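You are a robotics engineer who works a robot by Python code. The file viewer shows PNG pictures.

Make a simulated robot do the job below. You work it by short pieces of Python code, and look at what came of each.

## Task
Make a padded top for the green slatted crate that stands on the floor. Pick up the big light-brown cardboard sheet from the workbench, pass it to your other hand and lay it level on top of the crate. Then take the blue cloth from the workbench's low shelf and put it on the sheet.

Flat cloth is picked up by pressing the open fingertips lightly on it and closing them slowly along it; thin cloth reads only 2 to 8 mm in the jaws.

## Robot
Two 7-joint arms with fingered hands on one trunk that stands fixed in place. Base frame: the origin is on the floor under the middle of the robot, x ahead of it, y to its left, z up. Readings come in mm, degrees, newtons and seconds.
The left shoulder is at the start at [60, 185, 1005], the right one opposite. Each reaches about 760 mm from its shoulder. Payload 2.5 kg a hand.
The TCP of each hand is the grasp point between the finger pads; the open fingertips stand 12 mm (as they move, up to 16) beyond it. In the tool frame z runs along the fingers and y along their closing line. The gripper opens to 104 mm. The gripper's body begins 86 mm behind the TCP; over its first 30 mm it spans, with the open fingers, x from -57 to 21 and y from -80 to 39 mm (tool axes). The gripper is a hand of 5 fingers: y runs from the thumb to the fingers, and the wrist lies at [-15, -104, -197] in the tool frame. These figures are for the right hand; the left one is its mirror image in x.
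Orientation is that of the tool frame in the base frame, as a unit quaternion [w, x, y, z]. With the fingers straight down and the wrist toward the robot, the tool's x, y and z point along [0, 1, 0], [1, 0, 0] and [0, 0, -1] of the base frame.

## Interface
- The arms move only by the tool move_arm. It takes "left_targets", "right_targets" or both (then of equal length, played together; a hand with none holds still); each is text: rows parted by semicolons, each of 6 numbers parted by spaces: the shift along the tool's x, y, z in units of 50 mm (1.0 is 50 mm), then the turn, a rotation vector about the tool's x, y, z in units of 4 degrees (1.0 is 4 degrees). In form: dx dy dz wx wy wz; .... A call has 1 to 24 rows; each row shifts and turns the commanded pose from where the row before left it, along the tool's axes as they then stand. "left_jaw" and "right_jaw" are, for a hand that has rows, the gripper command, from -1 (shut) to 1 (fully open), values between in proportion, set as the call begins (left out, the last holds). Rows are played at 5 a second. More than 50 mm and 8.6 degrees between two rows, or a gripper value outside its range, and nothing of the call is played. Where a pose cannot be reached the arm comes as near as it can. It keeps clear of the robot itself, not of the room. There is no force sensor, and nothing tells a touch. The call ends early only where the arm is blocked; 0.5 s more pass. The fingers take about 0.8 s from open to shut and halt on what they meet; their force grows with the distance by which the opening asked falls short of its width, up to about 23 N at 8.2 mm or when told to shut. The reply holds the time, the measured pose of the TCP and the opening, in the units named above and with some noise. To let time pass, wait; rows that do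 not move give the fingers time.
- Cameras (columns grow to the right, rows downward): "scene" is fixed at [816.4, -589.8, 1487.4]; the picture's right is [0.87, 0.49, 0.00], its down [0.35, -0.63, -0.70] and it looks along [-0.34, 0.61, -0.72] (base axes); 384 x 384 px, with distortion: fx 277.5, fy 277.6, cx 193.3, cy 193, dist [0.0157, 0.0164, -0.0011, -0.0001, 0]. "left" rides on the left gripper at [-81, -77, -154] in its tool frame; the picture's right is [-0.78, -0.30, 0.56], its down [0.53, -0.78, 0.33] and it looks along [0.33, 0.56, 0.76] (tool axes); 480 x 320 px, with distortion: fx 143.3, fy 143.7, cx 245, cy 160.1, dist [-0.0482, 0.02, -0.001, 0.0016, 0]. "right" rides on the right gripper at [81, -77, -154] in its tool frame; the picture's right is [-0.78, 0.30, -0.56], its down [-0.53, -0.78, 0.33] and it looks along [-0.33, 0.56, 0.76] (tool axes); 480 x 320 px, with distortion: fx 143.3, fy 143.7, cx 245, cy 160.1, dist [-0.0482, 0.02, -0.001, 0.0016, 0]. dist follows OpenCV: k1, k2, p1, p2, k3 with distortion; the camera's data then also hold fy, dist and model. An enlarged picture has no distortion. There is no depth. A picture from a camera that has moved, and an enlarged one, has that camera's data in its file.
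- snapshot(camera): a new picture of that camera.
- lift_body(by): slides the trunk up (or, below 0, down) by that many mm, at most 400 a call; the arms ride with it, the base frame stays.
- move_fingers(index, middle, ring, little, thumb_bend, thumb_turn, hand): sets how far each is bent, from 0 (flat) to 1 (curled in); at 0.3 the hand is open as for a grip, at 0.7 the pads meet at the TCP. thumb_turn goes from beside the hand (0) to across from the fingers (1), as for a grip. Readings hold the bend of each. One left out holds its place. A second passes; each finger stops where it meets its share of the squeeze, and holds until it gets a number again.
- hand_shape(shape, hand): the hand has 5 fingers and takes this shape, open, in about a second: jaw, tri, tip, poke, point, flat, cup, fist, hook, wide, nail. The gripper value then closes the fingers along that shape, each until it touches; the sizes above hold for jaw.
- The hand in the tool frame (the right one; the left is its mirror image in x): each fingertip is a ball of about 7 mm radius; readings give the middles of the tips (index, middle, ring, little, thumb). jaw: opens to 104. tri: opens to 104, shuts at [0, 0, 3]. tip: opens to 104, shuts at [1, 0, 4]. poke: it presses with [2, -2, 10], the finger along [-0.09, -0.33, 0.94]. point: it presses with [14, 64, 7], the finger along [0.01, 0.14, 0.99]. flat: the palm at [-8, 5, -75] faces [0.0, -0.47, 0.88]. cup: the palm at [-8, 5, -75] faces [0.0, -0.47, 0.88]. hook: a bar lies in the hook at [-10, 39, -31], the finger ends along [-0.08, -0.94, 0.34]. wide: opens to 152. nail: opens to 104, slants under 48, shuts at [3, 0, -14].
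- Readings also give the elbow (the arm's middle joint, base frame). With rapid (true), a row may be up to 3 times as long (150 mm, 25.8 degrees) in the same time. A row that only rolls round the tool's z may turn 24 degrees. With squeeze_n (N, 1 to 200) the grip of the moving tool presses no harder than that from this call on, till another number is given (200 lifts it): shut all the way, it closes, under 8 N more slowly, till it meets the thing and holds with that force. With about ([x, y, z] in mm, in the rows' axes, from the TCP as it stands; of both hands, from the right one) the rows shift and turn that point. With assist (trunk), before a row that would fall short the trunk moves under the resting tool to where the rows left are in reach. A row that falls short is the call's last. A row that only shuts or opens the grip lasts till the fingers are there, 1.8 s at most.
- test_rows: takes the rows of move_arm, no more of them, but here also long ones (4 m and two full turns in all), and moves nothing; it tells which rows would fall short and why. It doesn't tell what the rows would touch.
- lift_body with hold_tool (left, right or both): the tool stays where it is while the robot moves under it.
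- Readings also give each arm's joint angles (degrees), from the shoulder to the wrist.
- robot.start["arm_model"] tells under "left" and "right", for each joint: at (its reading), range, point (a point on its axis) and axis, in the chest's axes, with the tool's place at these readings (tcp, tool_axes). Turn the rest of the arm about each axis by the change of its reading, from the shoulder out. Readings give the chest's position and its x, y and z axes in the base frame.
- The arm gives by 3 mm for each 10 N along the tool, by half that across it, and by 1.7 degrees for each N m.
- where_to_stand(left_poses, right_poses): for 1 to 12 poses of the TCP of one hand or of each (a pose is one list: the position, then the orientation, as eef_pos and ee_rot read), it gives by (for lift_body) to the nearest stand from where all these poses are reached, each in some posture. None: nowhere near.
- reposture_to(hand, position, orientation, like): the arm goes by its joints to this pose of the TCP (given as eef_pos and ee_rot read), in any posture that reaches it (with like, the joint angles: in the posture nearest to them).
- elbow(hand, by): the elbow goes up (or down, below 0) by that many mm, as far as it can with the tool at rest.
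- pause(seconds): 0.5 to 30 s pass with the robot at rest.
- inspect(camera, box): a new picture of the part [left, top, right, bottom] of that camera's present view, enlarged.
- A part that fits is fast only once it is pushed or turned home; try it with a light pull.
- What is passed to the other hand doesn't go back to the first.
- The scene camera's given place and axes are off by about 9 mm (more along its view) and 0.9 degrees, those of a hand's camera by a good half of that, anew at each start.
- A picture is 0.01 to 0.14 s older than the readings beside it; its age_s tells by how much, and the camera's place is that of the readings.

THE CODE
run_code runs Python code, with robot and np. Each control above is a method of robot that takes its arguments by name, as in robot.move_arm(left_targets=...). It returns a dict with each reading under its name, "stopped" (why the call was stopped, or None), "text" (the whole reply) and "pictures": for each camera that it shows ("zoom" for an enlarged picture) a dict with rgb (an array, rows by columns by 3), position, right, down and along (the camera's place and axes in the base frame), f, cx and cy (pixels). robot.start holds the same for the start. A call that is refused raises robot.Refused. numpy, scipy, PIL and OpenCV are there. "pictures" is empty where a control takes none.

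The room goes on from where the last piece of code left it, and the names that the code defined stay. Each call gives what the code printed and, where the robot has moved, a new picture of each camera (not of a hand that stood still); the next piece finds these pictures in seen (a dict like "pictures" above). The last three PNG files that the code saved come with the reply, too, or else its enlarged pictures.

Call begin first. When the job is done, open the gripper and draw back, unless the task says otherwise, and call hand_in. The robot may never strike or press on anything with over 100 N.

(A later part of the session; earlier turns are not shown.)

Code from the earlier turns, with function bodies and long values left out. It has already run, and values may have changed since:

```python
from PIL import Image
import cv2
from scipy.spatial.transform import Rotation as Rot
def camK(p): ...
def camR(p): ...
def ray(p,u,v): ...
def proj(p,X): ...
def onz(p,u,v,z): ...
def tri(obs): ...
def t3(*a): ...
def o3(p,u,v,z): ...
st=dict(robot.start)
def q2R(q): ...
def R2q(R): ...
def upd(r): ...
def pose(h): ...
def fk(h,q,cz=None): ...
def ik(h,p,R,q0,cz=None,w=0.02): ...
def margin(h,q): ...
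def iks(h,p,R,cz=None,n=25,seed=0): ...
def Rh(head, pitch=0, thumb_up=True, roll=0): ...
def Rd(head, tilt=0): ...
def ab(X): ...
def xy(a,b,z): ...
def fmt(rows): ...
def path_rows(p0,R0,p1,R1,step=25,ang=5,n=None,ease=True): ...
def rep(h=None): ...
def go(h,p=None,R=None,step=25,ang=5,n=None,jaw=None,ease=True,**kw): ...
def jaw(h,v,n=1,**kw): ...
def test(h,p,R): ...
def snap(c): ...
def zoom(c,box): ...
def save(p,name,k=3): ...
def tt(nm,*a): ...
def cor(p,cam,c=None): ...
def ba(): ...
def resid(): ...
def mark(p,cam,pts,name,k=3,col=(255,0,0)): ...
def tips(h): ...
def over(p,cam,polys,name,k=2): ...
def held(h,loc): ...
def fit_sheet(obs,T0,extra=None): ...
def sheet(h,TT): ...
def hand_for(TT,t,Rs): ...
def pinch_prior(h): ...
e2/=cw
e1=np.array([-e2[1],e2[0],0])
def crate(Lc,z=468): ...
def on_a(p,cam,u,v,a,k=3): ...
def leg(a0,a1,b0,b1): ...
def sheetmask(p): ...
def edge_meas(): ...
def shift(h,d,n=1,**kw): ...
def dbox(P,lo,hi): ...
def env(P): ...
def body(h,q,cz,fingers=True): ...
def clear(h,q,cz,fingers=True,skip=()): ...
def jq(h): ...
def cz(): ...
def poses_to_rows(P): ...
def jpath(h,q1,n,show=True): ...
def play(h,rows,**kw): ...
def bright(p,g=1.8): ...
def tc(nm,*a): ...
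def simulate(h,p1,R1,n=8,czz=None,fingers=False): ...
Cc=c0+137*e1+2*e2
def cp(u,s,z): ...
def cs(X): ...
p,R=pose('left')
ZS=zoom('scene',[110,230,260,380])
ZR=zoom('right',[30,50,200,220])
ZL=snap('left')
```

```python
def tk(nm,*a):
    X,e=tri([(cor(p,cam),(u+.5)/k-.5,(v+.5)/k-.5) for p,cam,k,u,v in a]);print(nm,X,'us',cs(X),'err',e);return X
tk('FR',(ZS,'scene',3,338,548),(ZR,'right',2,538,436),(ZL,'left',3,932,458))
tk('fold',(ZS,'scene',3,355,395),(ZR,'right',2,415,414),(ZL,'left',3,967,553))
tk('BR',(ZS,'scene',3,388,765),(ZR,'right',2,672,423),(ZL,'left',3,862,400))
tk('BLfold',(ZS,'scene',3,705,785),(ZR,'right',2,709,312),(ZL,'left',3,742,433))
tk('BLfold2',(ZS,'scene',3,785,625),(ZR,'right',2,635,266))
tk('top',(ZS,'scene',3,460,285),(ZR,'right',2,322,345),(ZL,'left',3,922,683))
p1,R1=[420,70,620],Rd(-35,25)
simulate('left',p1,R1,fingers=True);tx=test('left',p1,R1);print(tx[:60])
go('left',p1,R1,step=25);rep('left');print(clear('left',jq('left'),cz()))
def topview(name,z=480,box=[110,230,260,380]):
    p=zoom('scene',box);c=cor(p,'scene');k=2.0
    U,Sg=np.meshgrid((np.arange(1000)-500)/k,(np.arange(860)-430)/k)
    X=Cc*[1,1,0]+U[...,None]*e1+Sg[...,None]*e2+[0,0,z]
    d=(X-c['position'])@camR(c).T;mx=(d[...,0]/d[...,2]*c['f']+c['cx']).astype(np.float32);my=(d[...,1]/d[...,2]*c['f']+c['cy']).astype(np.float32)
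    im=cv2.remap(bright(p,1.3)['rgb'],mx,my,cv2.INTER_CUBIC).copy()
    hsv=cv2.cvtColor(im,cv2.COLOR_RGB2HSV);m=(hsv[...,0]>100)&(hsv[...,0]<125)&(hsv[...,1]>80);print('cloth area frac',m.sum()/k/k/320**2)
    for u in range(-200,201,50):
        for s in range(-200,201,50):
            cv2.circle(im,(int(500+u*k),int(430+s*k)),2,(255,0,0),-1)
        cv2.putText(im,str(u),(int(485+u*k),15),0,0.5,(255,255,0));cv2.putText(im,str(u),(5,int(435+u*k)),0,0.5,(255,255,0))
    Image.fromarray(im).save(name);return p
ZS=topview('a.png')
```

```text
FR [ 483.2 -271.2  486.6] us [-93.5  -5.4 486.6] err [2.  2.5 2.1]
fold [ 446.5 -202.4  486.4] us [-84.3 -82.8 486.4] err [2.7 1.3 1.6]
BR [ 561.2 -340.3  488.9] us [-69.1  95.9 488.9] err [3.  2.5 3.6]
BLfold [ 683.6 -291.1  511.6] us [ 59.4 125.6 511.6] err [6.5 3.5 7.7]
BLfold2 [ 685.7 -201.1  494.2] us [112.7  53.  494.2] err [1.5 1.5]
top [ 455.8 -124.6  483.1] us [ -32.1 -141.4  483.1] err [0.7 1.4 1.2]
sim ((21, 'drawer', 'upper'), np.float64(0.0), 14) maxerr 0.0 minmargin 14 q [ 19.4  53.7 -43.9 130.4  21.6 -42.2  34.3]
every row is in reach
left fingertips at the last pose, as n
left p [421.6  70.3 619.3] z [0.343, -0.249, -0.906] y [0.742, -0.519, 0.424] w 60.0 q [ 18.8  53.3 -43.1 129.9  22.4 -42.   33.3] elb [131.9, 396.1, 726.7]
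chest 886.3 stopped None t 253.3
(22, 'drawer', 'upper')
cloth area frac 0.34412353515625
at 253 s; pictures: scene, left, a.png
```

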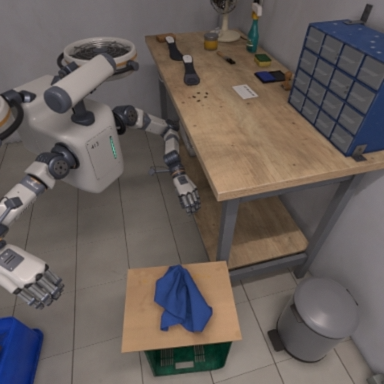

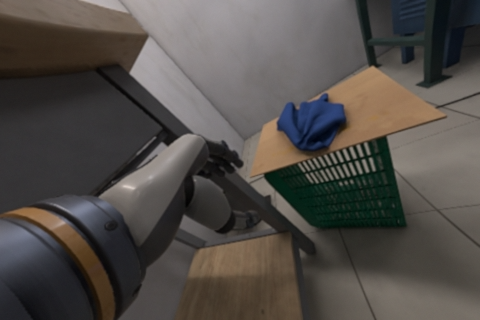

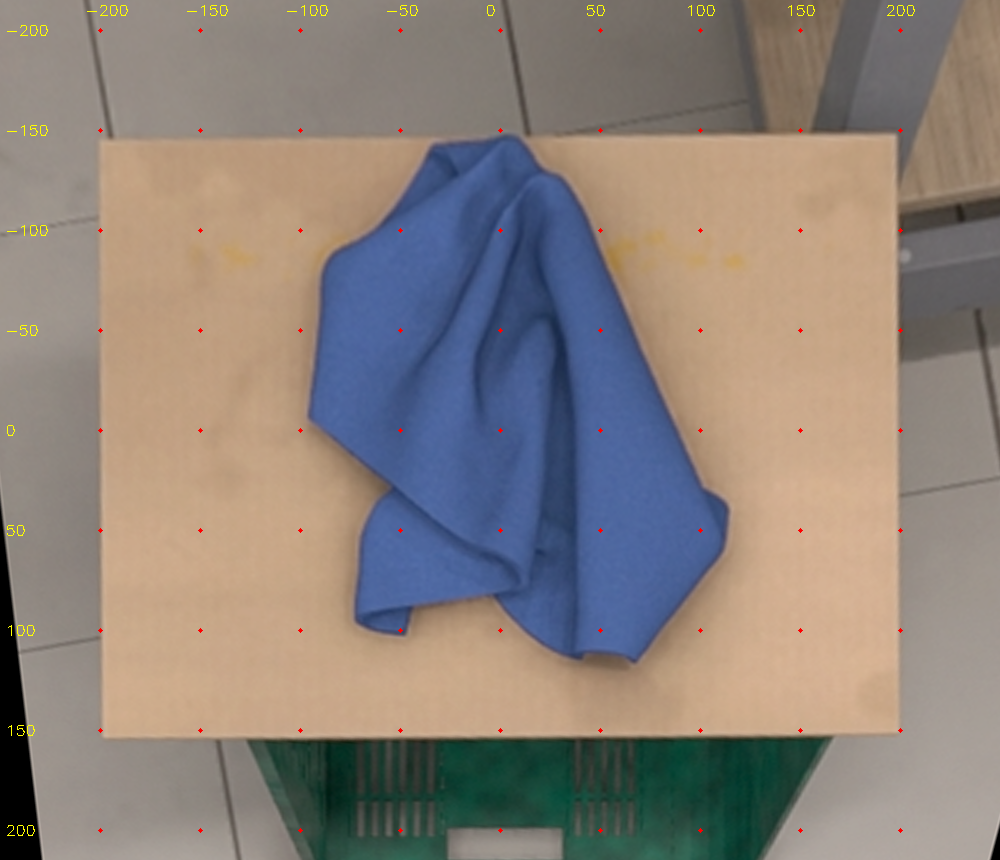

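```python
def sgo(h,p1,R1,minc=30,**kw):
    p0,R0=pose(h);q=jq(h);rv=Rot.from_matrix(R0.T@R1).as_rotvec();c=[]
    for s in np.linspace(0,1,7)[1:]:
        q,e=ik(h,p0+(np.array(p1)-p0)*s,R0@Rot.from_rotvec(rv*s).as_matrix(),q);c.append(clear(h,q,cz(),False))
    tx=test(h,p1,R1)
    if min(c)[0]<minc or not tx.startswith('every'):
        raise RuntimeError(f'not moved: {min(c)} {tx[:400]}')
    r=go(h,p1,R1,**kw)
    if r['stopped']: raise RuntimeError(r['stopped'])
    print(h,'at',cs(pose(h)[0]),'w',st[h+'_width'],'q',jq(h),clear(h,jq(h),cz(),False))
sgo('left',[375,15,600],Rd(-38,42),minc=20,step=20)
sgo('right',cp(-130,20,640),Rd(35,5),step=35,jaw=-0.1)
ZR=snap('right');save(bright(ZR,1.3),'b.png',3)
z=zoom('scene',[148,262,218,340]);save(bright(z,1.3),'a.png',3)
```

```text
left at [ -17.7 -302.5  600.3] w 60.0 q [ -8.6  39.6 -36.5 128.9 -10.7 -20.2  36. ] (125, 'drawer', 'upper')
right at [-127.2   19.9  639.5] w 45.8 q [ 19.3  54.2  -1.9  95.8  75.8 -73.4 -27.9] (198, 'sheet', 'th')
at 257 s; pictures: scene, right, left, b.png, a.png
```

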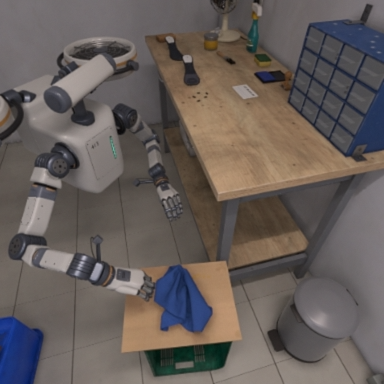

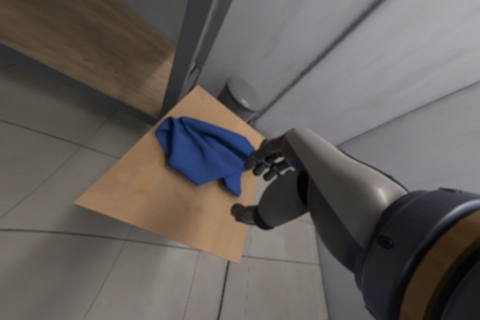

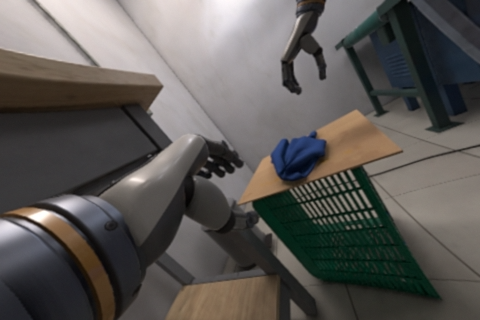

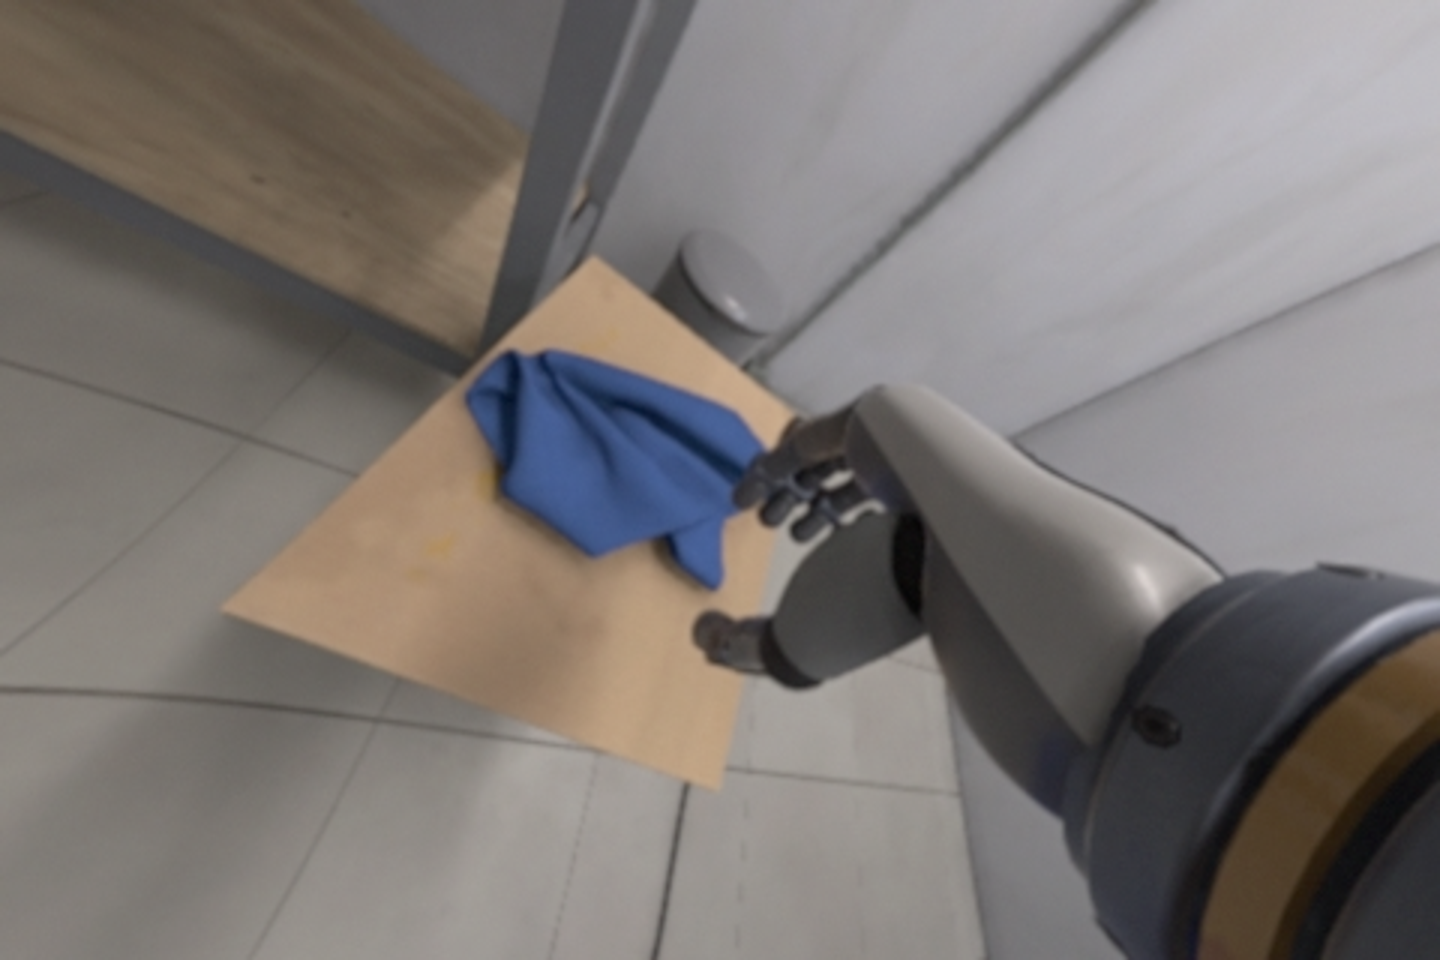

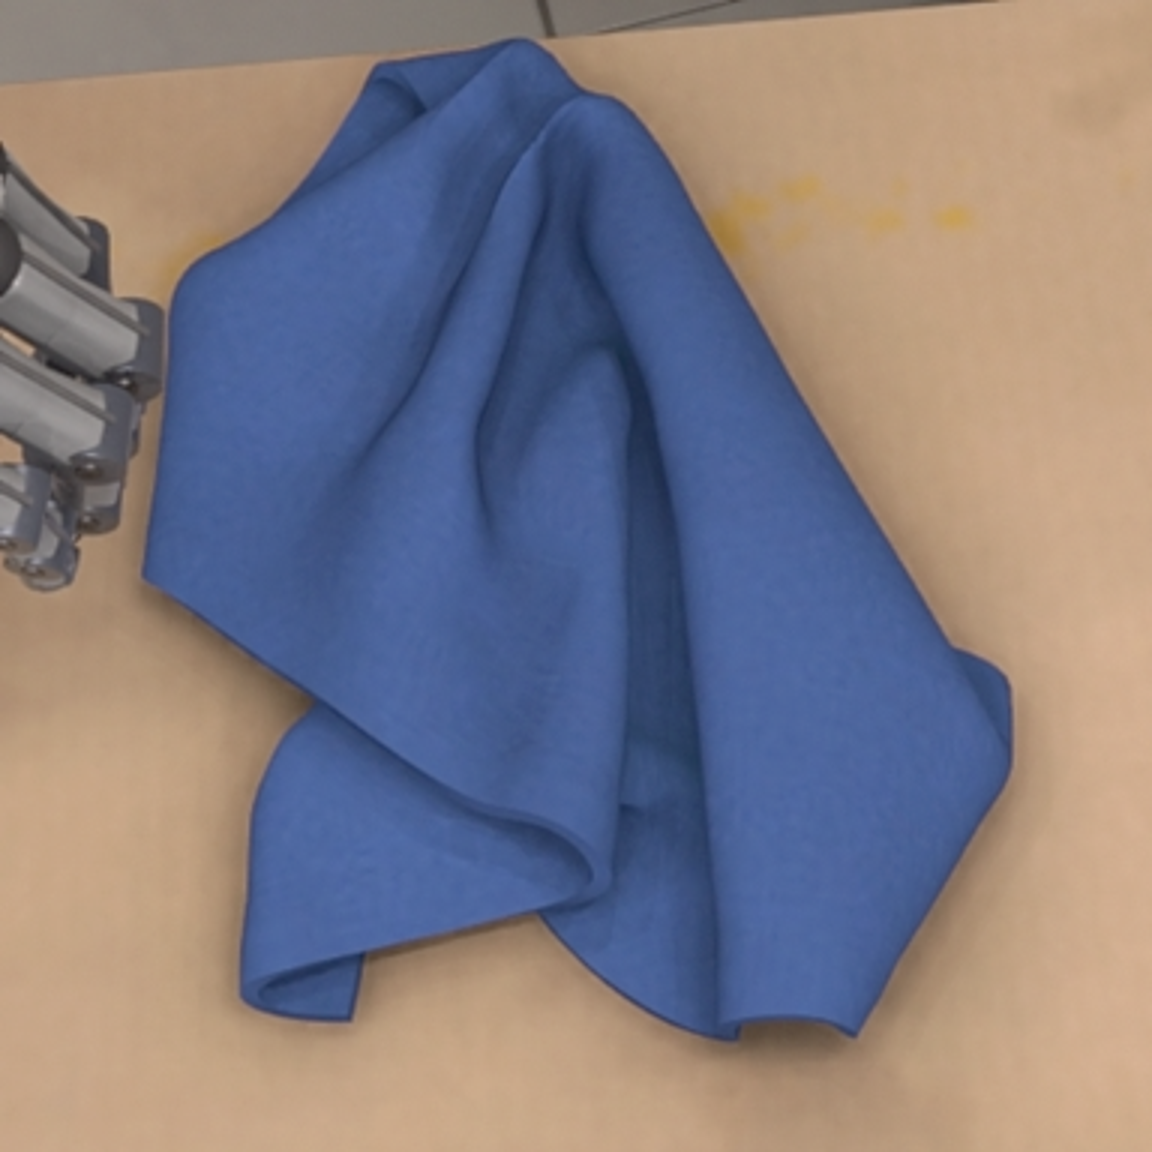

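```python
sgo('right',cp(-55,-35,540),Rd(35,-1),step=20)
sgo('right',cp(-55,-35,493),Rd(35,-1),step=8)
print([cs(x) for x in tips('right')])
z=zoom('right',[140,110,320,270]);save(bright(z,1.3),'b.png',2)
for j in [-0.35,-0.6,-0.8]:
    jaw('right',j,n=2)
jaw('right',-1,n=4);print(st['right_width'],st['right_fingertips'])
p,R=pose('right');sgo('right',p+[0,0,45],R,step=10);print(st['right_fingertips'])
z=zoom('right',[120,90,340,290]);save(bright(z,1.3),'c.png',2)
ZS=topview('a.png')
```

```text
right at [-56.  -35.3 544.1] w 45.8 q [ 26.1  38.8 -19.9  88.7  56.8 -67.9 -21.1] (104, 'sheet', 'kn')
right at [-55.  -35.6 493.2] w 45.6 q [ 23.9  35.8 -21.6  81.1  55.9 -60.8 -26.5] (53, 'sheet', 'kn')
[array([-25.2, -42.2, 488.5]), array([-25.2, -23.9, 488.5]), array([-23.7,  -7.2, 492.6]), array([-23. ,   6.2, 504.3]), array([-85.9, -35.7, 491.1])]
6.6 [[6.4, 10.9, 3.6], [-10.9, 9.4, 2.2], [-27.5, 5.8, 1.3], [-41.9, 8.3, -12.7], [0.9, -4.7, 1.2]]
right at [-55.7 -35.2 535.2] w 5.4 q [ 25.7  38.6 -20.4  87.9  56.6 -67.2 -21.5] (96, 'sheet', 'kn')
[[6.4, 10.9, 3.6], [-10.9, 9.4, 2.2], [-27.7, 4.7, 1.3], [-42.8, 7.4, -11.4], [0.9, -4.7, 1.2]]
cloth area frac 0.2860107421875
at 267 s; pictures: scene, right, b.png, c.png, a.png
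```

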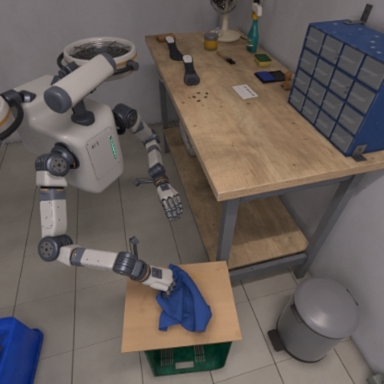

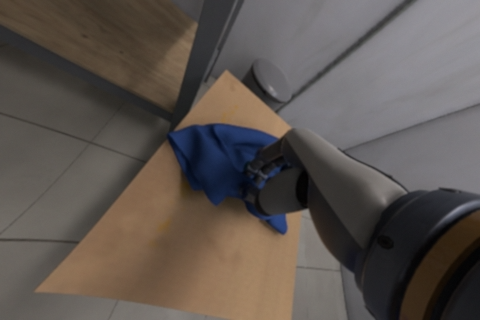

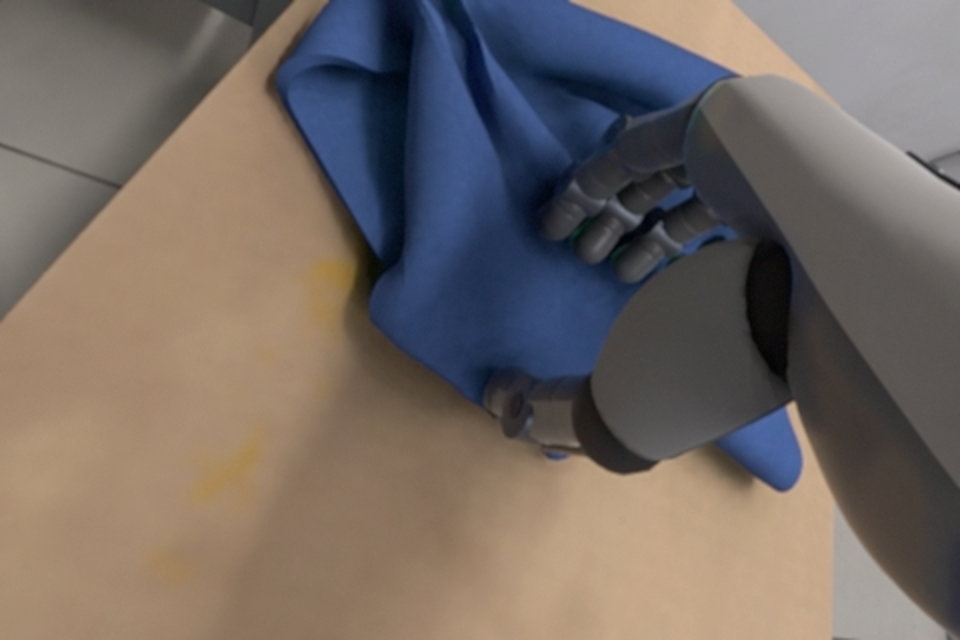

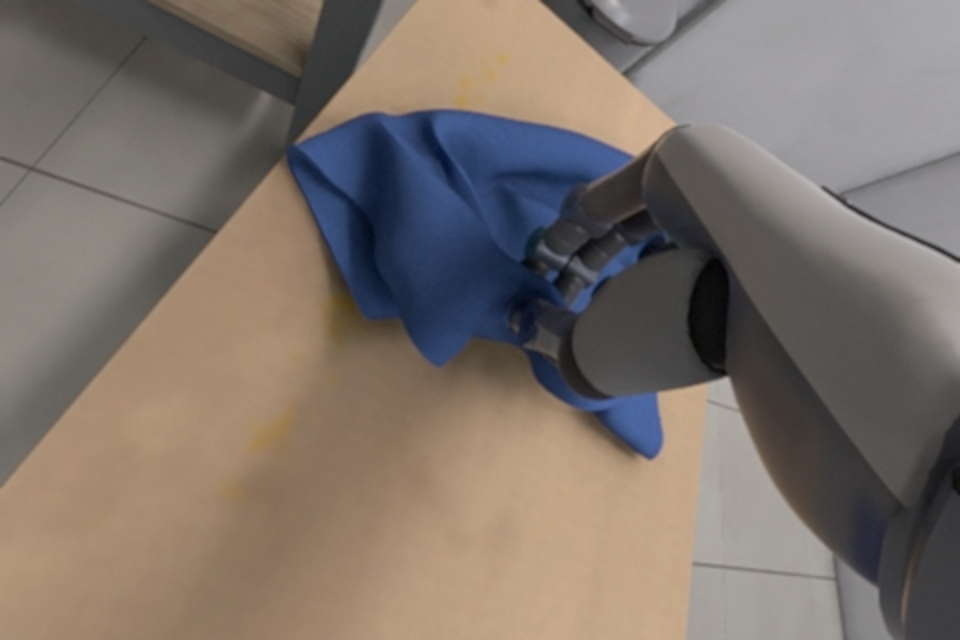

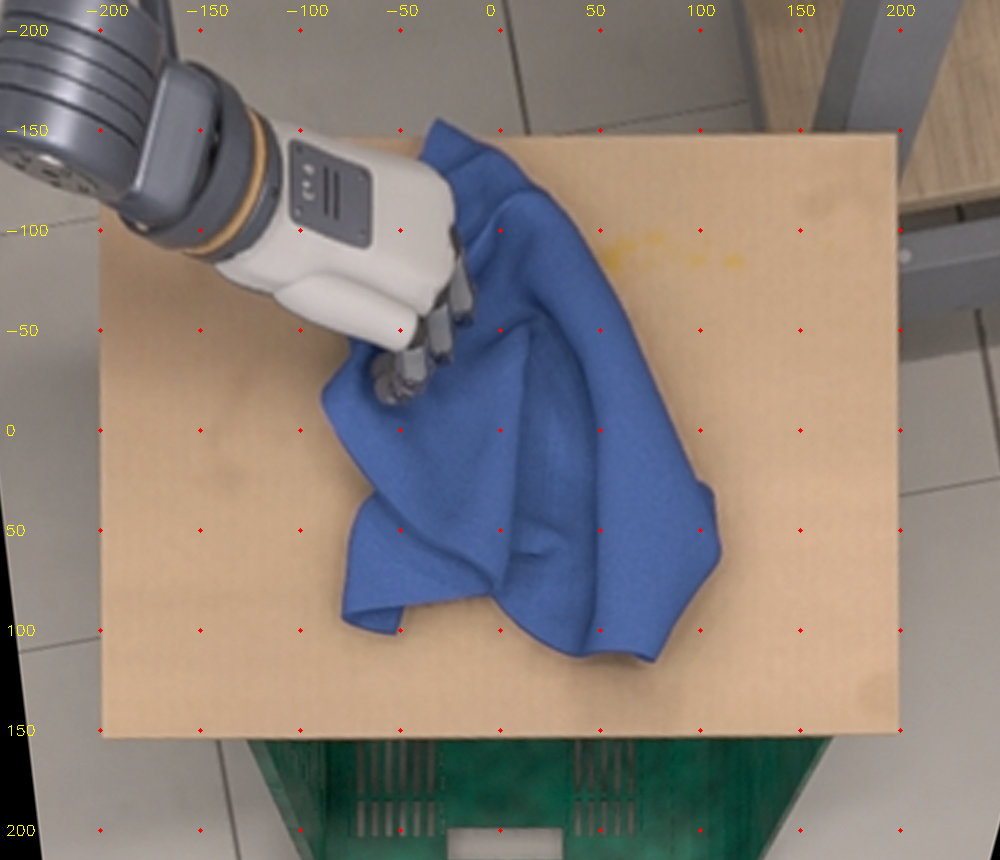

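```python
sgo('right',cp(-125,-55,575),Rd(20,5),step=12)
z=zoom('right',[120,90,340,290]);save(bright(z,1.3),'c.png',2)
z=zoom('left',[240,90,380,230]);save(bright(z,1.3),'b.png',2)
ZS=topview('a.png')
```

```text
right at [-124.7  -53.1  575.6] w 5.3 q [  0.   48.9  -3.4 116.6  49.1 -62.8   2.4] (133, 'sheet', 'th')
cloth area frac 0.4089990234375
at 270 s; pictures: scene, right, c.png, b.png, a.png
```

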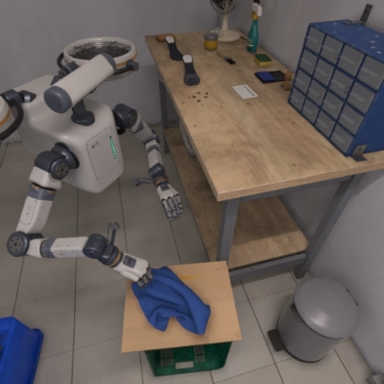

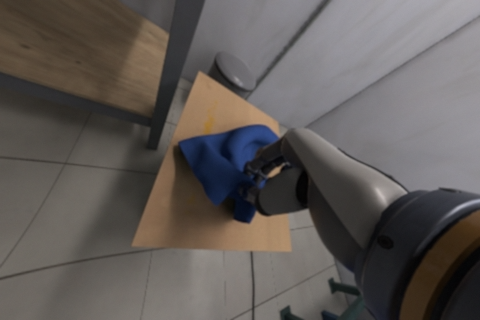

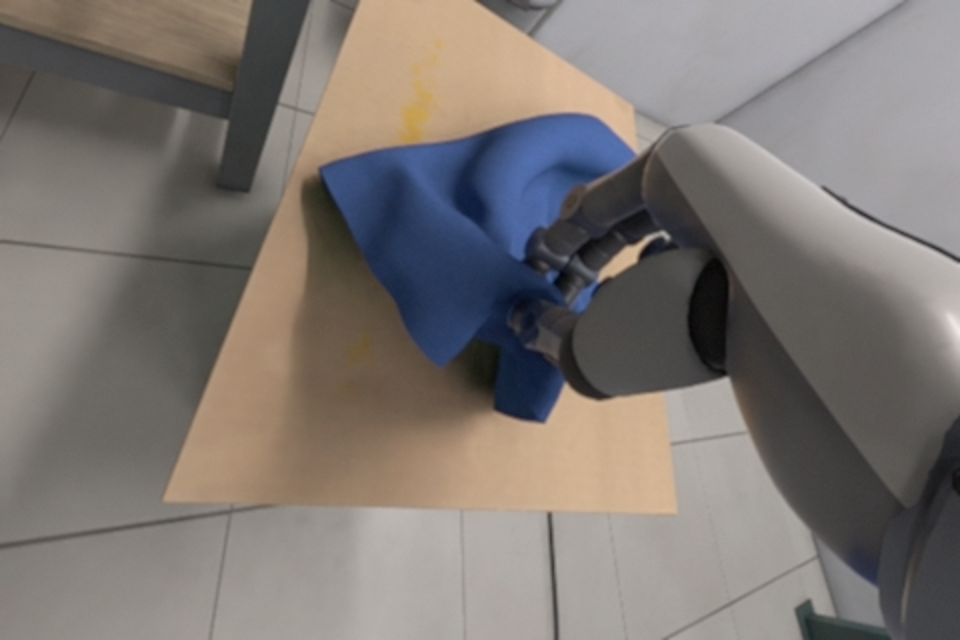

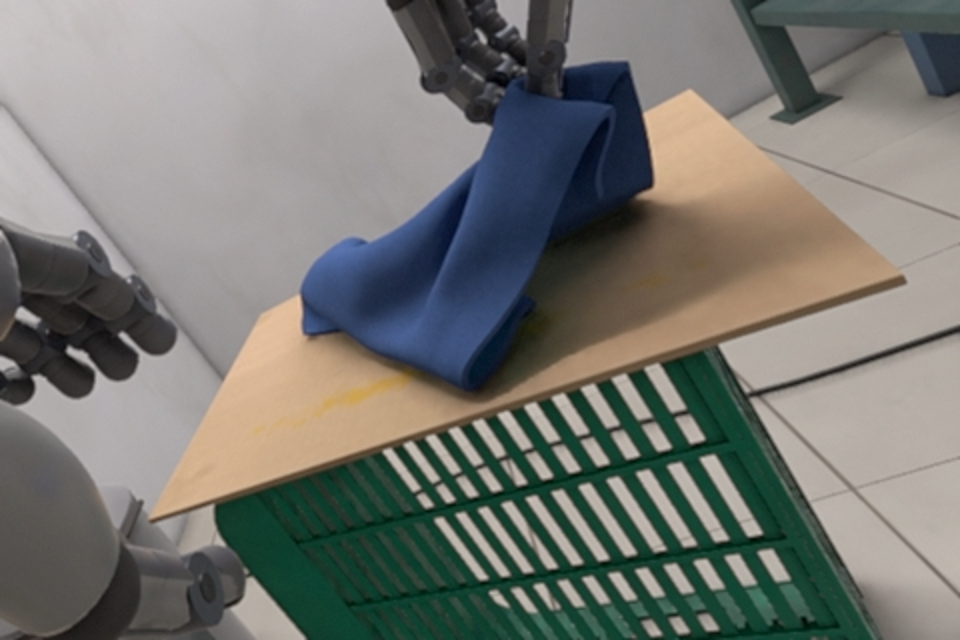

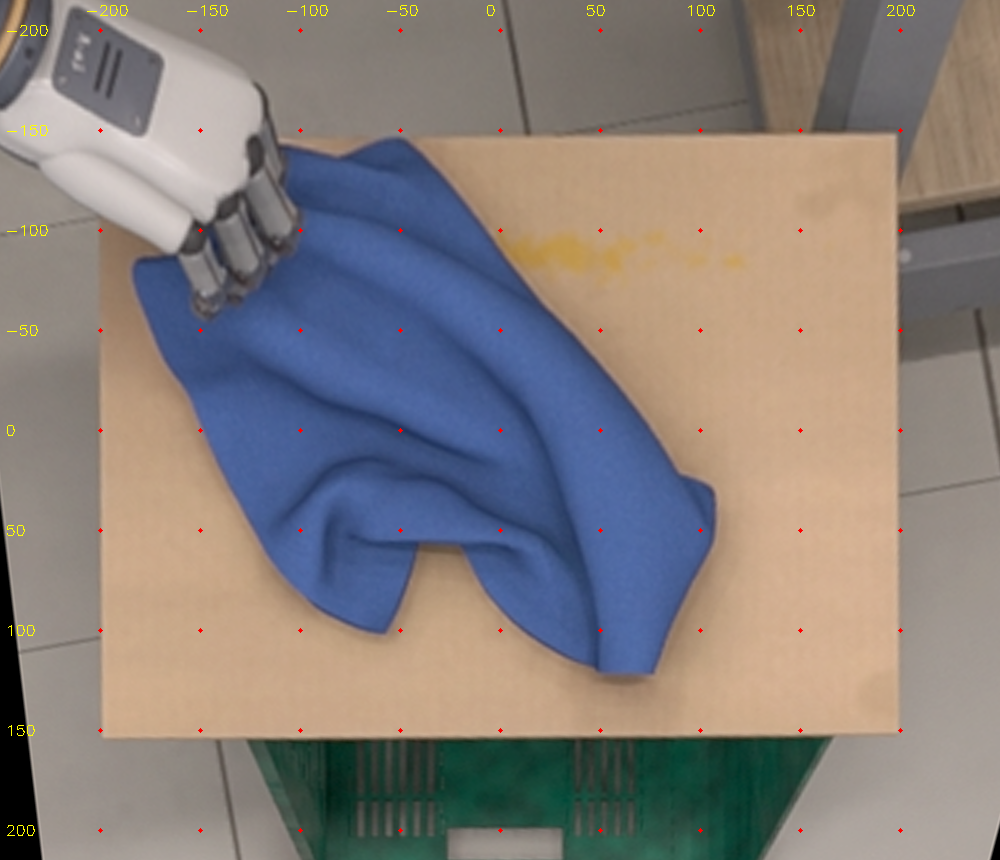

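```python
sgo('right',cp(-140,-90,555),Rd(5,-20),step=10,ang=3)
z=zoom('left',[240,90,380,230]);save(bright(z,1.3),'c.png',2)
sgo('right',cp(-105,-80,503),Rd(5,-15),step=8,ang=3)
jaw('right',-0.3,n=4)
p,R=pose('right');sgo('right',cp(-115,-80,600),Rd(10,0),step=15)
z=zoom('left',[240,90,380,230]);save(bright(z,1.3),'b.png',2)
sgo('right',cp(-230,40,640),Rd(25,5),step=25)
ZS=topview('a.png')
```

```text
right at [-138.7  -91.8  555.4] w 3.1 q [ 18.9  40.9 -19.1 111.5  40.7 -95.2  23.8] (102, 'sheet', 'kn')
right at [-106.9  -78.9  501.8] w 3.1 q [ 18.1  36.  -23.6 101.2  32.8 -82.   20.9] (52, 'sheet', 'kn')
right at [-114.8  -81.7  602. ] w 37.0 q [ 10.3  46.2 -11.5 123.8  38.4 -79.8  22.6] (162, 'sheet', 'th')
right at [-228.9   40.9  636.8] w 36.6 q [-14.2  59.   29.1 103.4  81.7 -69.7 -28.4] (203, 'sheet', 'kn')
cloth area frac 0.51343505859375
at 281 s; pictures: scene, right, c.png, b.png, a.png
```

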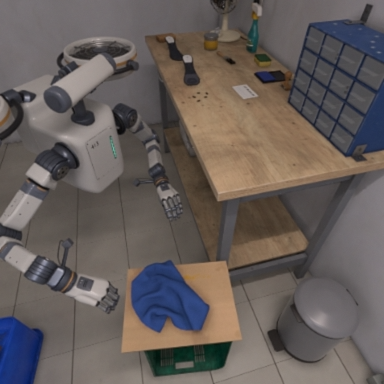

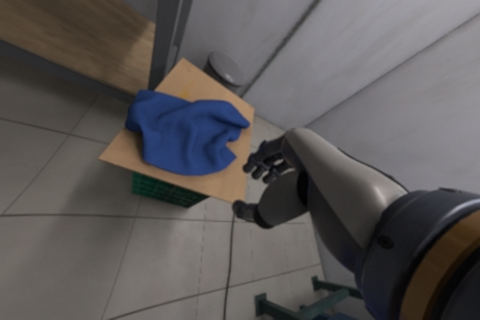

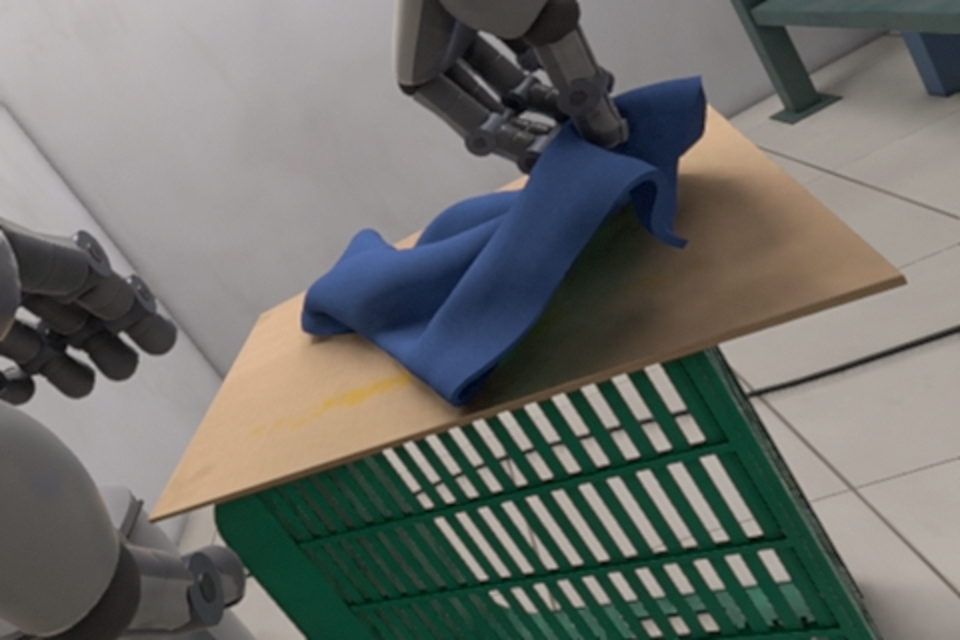

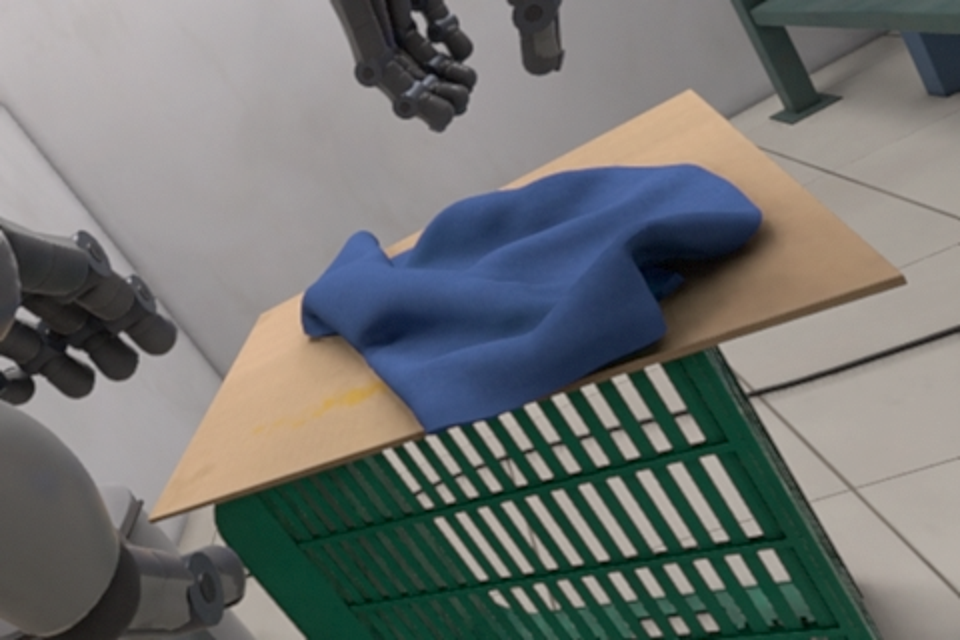

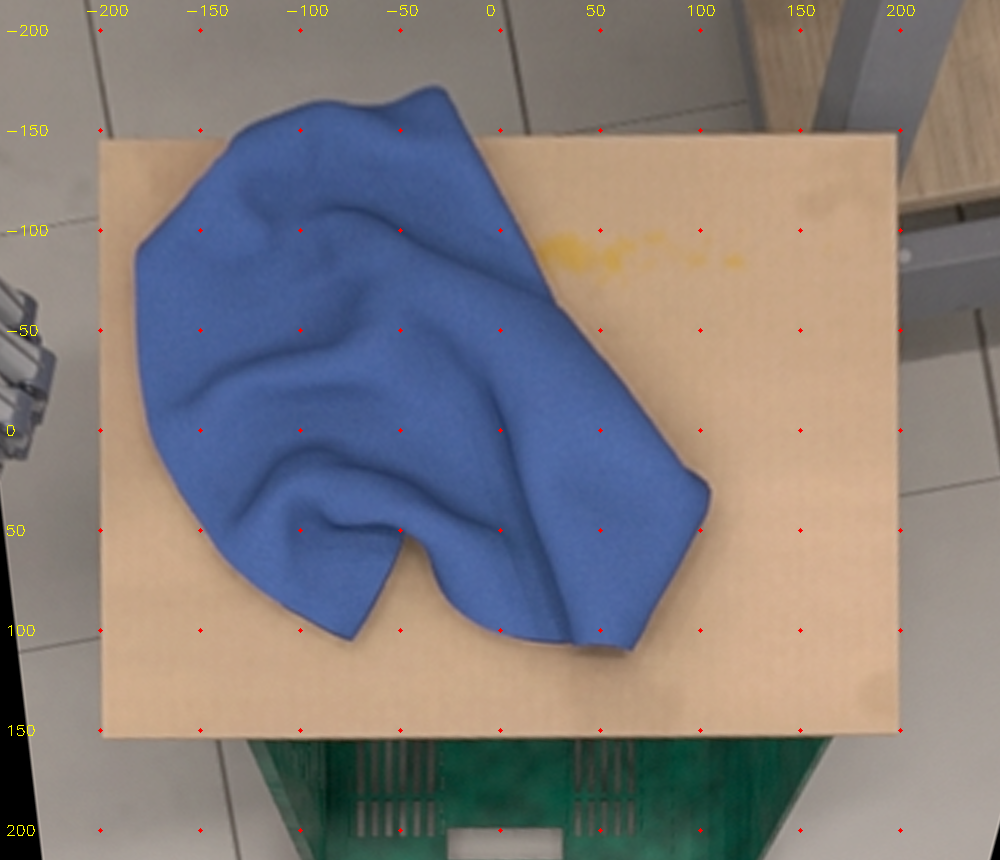

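```python
def pinch(u,s,head,z=488.5,j0=-0.25,tilt=-1,hover=545):
    sgo('right',cp(u,s,hover),Rd(head,tilt),step=25,jaw=j0,minc=20)
    sgo('right',cp(u,s,z+10),Rd(head,tilt),step=10,minc=20)
    sgo('right',cp(u,s,z),Rd(head,tilt),step=4,minc=20)
    print([cs(x) for x in tips('right')])
    zz=zoom('right',[140,110,320,270]);save(bright(zz,1.3),'b.png',2)
    for j in np.arange(j0-0.22,-0.85,-0.22): jaw('right',float(j),n=2)
    jaw('right',-1,n=4);print(st['right_width'],st['right_fingertips'])
    p,R=pose('right');sgo('right',p+[0,0,30],R,step=8,minc=20);print(st['right_fingertips'])
    zz=zoom('right',[120,90,340,290]);save(bright(zz,1.3),'c.png',2)
pinch(-88,62,45)
ZS=topview('a.png')
```

```text
right at [-89.4  62.1 547.4] w 39.0 q [ 40.6  41.4 -20.3  58.3  73.2 -72.7 -55.7] (107, 'sheet', 'kn')
right at [-87.4  61.3 495.4] w 39.0 q [ 39.4  37.2 -20.2  48.9  73.3 -67.  -63.8] (57, 'sheet', 'kn')
right at [-88.3  61.1 493. ] w 39.1 q [ 39.8  36.7 -20.2  47.2  73.4 -66.6 -65. ] (52, 'sheet', 'kn')
[array([-62.6,  50.3, 488.6]), array([-59.7,  67.5, 488.7]), array([-57. ,  84. , 492.9]), array([-52.5,  97.6, 505. ]), array([-115.6,   65.8,  490.5])]
0.0 [[6.6, 2.0, 4.6], [-9.9, -0.4, 4.2], [-27.8, 0.8, 1.1], [-41.7, 2.6, -12.5], [-1.5, 0.2, 3.3]]
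right at [-89.5  62.7 520.8] w 0.0 q [ 39.7  39.2 -19.9  53.6  72.9 -69.8 -59.8] (81, 'sheet', 'kn')
[[6.7, 3.7, 4.7], [-8.2, -0.5, 4.1], [-28.4, 0.8, -0.1], [-41.7, 2.6, -12.5], [0.5, -1.2, 2.8]]
cloth area frac 0.44060791015625
at 292 s; pictures: scene, right, b.png, c.png, a.png
```

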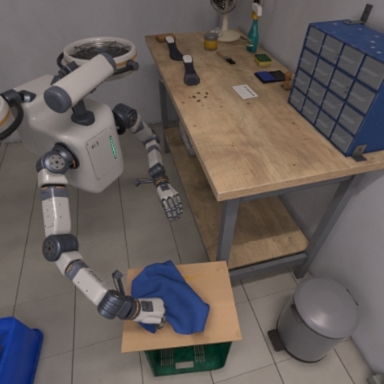

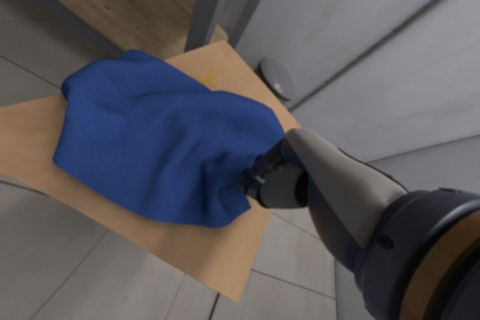

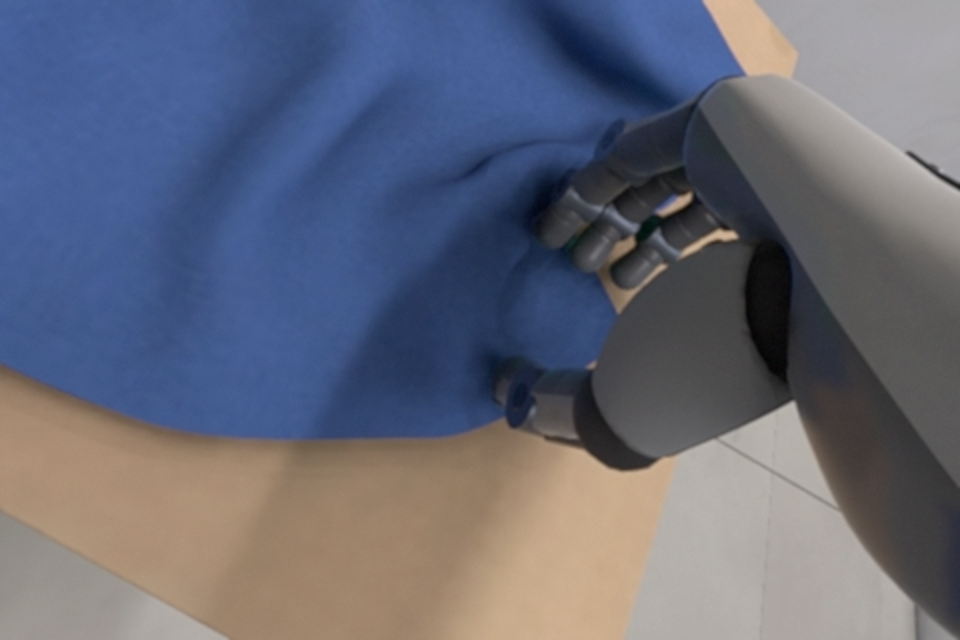

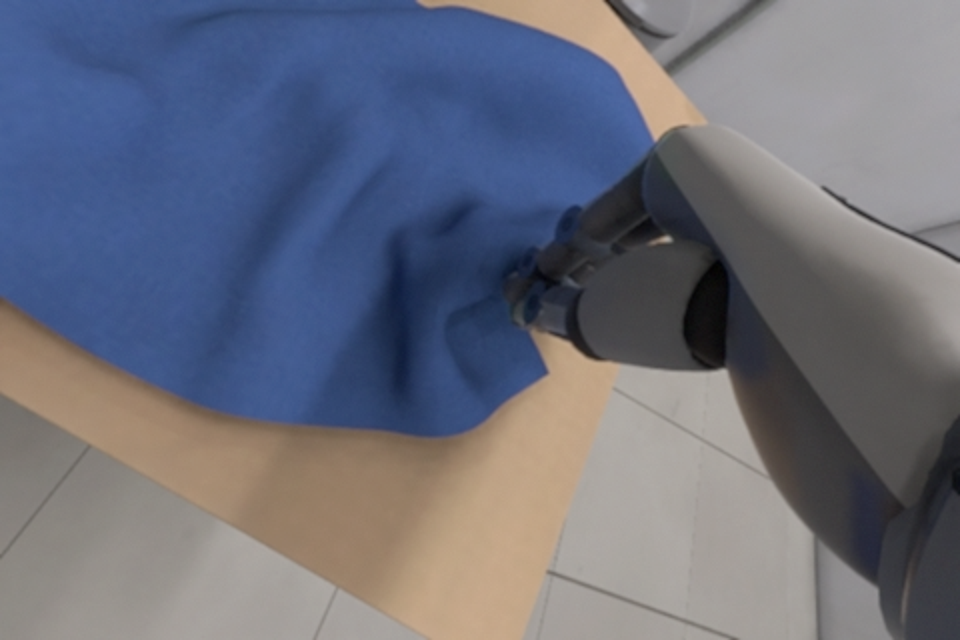

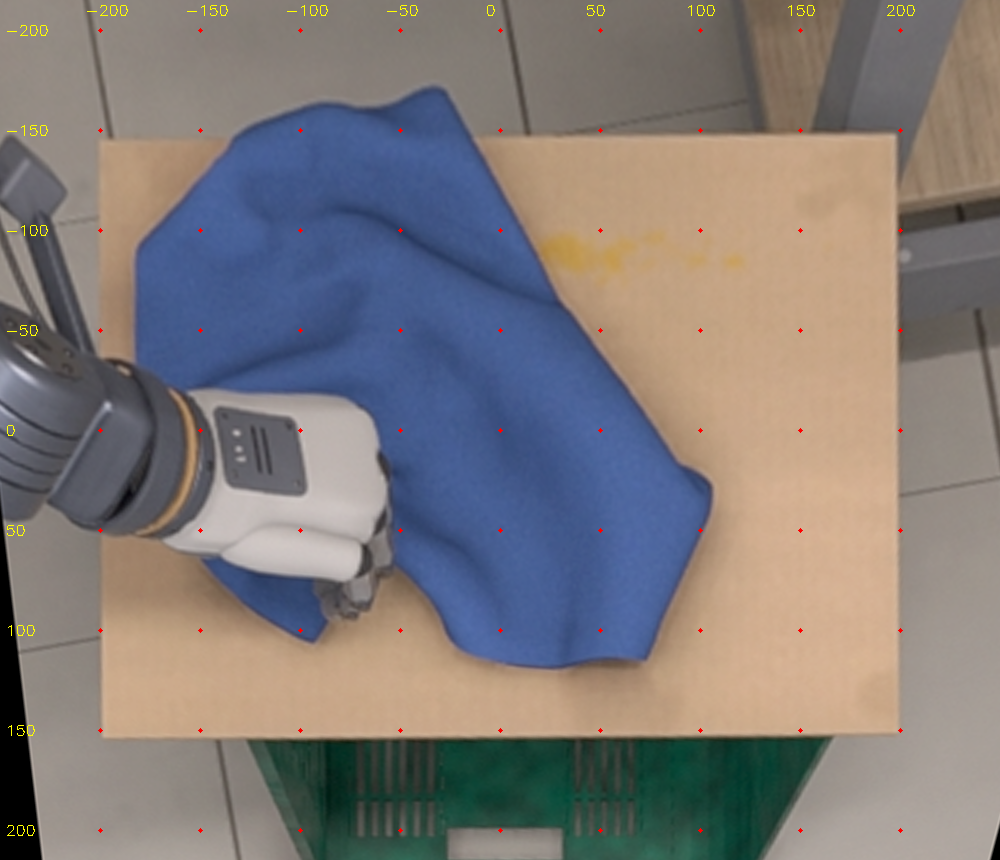

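```python
sgo('right',cp(-200,60,620),Rd(30,5),step=25,jaw=-0.1)
ZS=topview('a.png')
z=zoom('right',[110,70,290,230]);save(bright(z,1.3),'b.png',2)
```

```text
right at [-198.3   61.6  619.2] w 46.1 q [  1.4  63.6   9.2  91.   87.6 -65.5 -36.7] (178, 'sheet', 'th')
cloth area frac 0.53741943359375
at 296 s; pictures: scene, right, a.png, b.png
```

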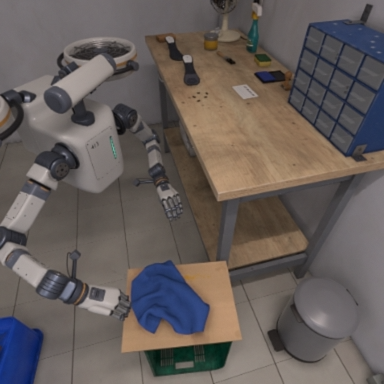

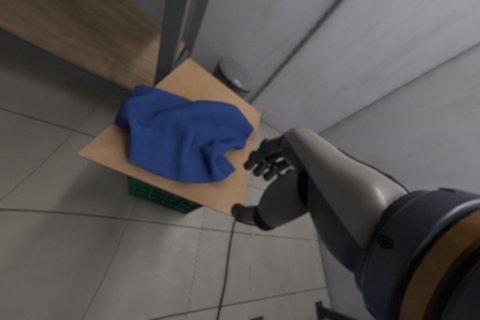

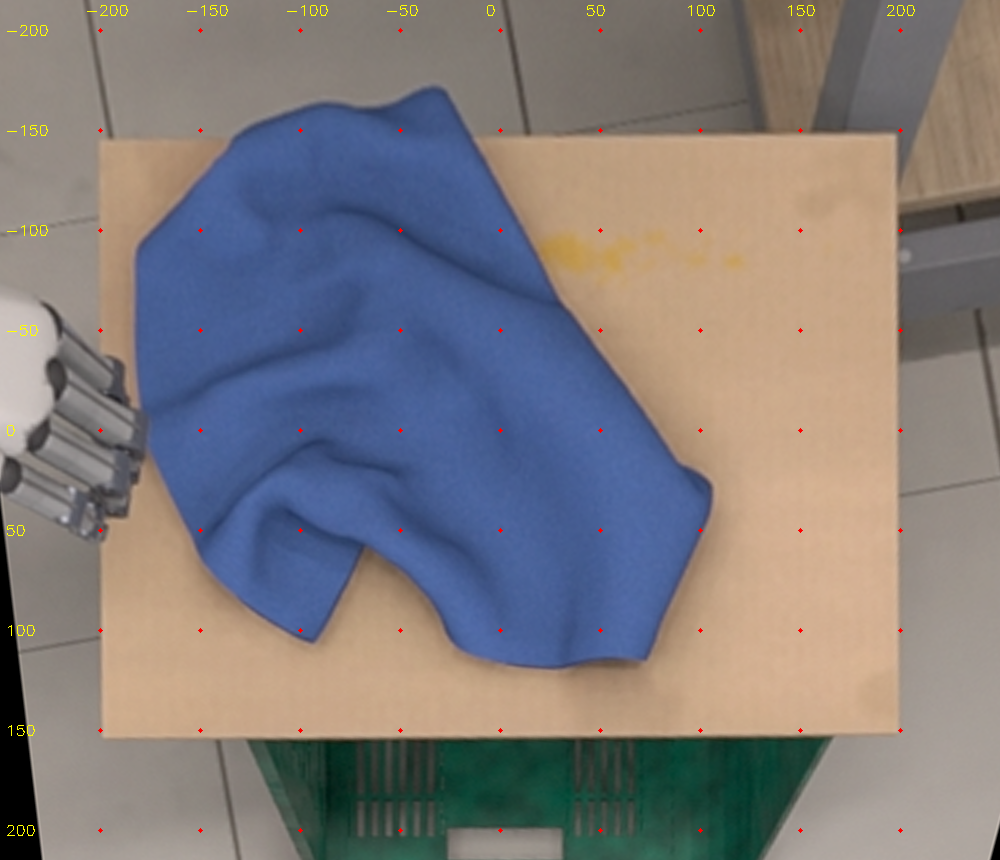

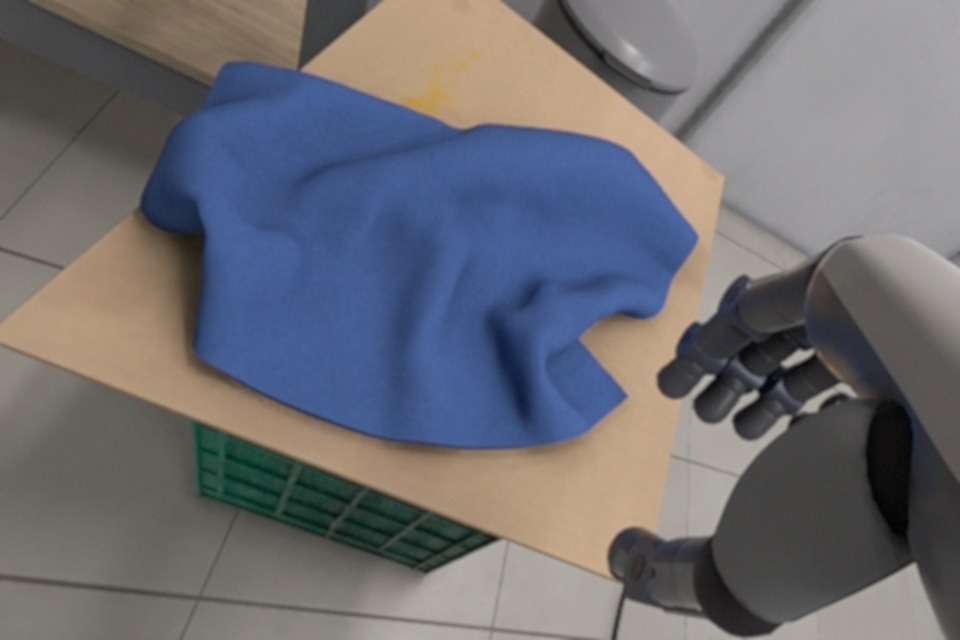

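```python
def settle(h): return jaw(h,None) if False else upd(robot.move_arm(**{h+'_targets':fmt([np.zeros(6)])}))
def pinch(u,s,head,z=490,j0=-0.1,tilt=2,hover=545):
    sgo('right',cp(u,s,hover),Rd(head,tilt),step=25,jaw=j0,minc=20);settle('right')
    sgo('right',cp(u,s,z+8),Rd(head,tilt),step=10,minc=20);settle('right')
    sgo('right',cp(u,s,z),Rd(head,tilt),step=4,minc=20)
    print([cs(x) for x in tips('right')])
    zz=zoom('right',[140,110,320,270]);save(bright(zz,1.3),'b.png',2)
    for j in np.arange(j0-0.22,-0.85,-0.22): jaw('right',float(j),n=2)
    jaw('right',-1,n=4);print(st['right_width'],st['right_fingertips'])
    p,R=pose('right');sgo('right',p+[0,0,30],R,step=8,minc=20);print(st['right_fingertips'])
    zz=zoom('right',[120,90,340,290]);save(bright(zz,1.3),'c.png',2)
pinch(-116,47,-20,z=490.5)
ZS=topview('a.png')
```

```text
right at [-116.5   47.4  543.6] w 46.1 q [ 15.1  40.4 -12.1  99.1  20.4 -71.8  36.8] (103, 'sheet', 'th')
right at [-116.3   45.8  501.5] w 46.1 q [ 12.8  37.8 -13.7  92.9  17.3 -63.7  36.5] (59, 'sheet', 'th')
right at [-116.1   46.6  490.6] w 46.3 q [ 13.1  37.1 -14.2  90.6  17.  -62.3  36.1] (49, 'sheet', 'th')
[array([-93.8,  68.4, 487.9]), array([-108.6,   77.6,  488.3]), array([-121. ,   88.1,  490.5]), array([-131.8,   98.1,  503. ]), array([-133.5,   20.2,  486.8])]
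5.7 [[6.4, 10.4, 4.2], [-11.3, 9.4, 3.2], [-26.7, 5.3, -0.3], [-42.8, 7.8, -12.3], [1.2, -3.1, 0.7]]
right at [-117.5   46.9  519.3] w 4.5 q [ 13.9  38.9 -12.8  95.2  19.1 -67.4  35.9] (77, 'sheet', 'th')
[[4.7, 10.9, 3.7], [-10.7, 8.0, 2.4], [-26.9, 3.8, 0.2], [-41.9, 6.5, -12.6], [-0.1, -3.9, 1.0]]
cloth area frac 0.440146484375
at 308 s; pictures: scene, right, b.png, c.png, a.png
```

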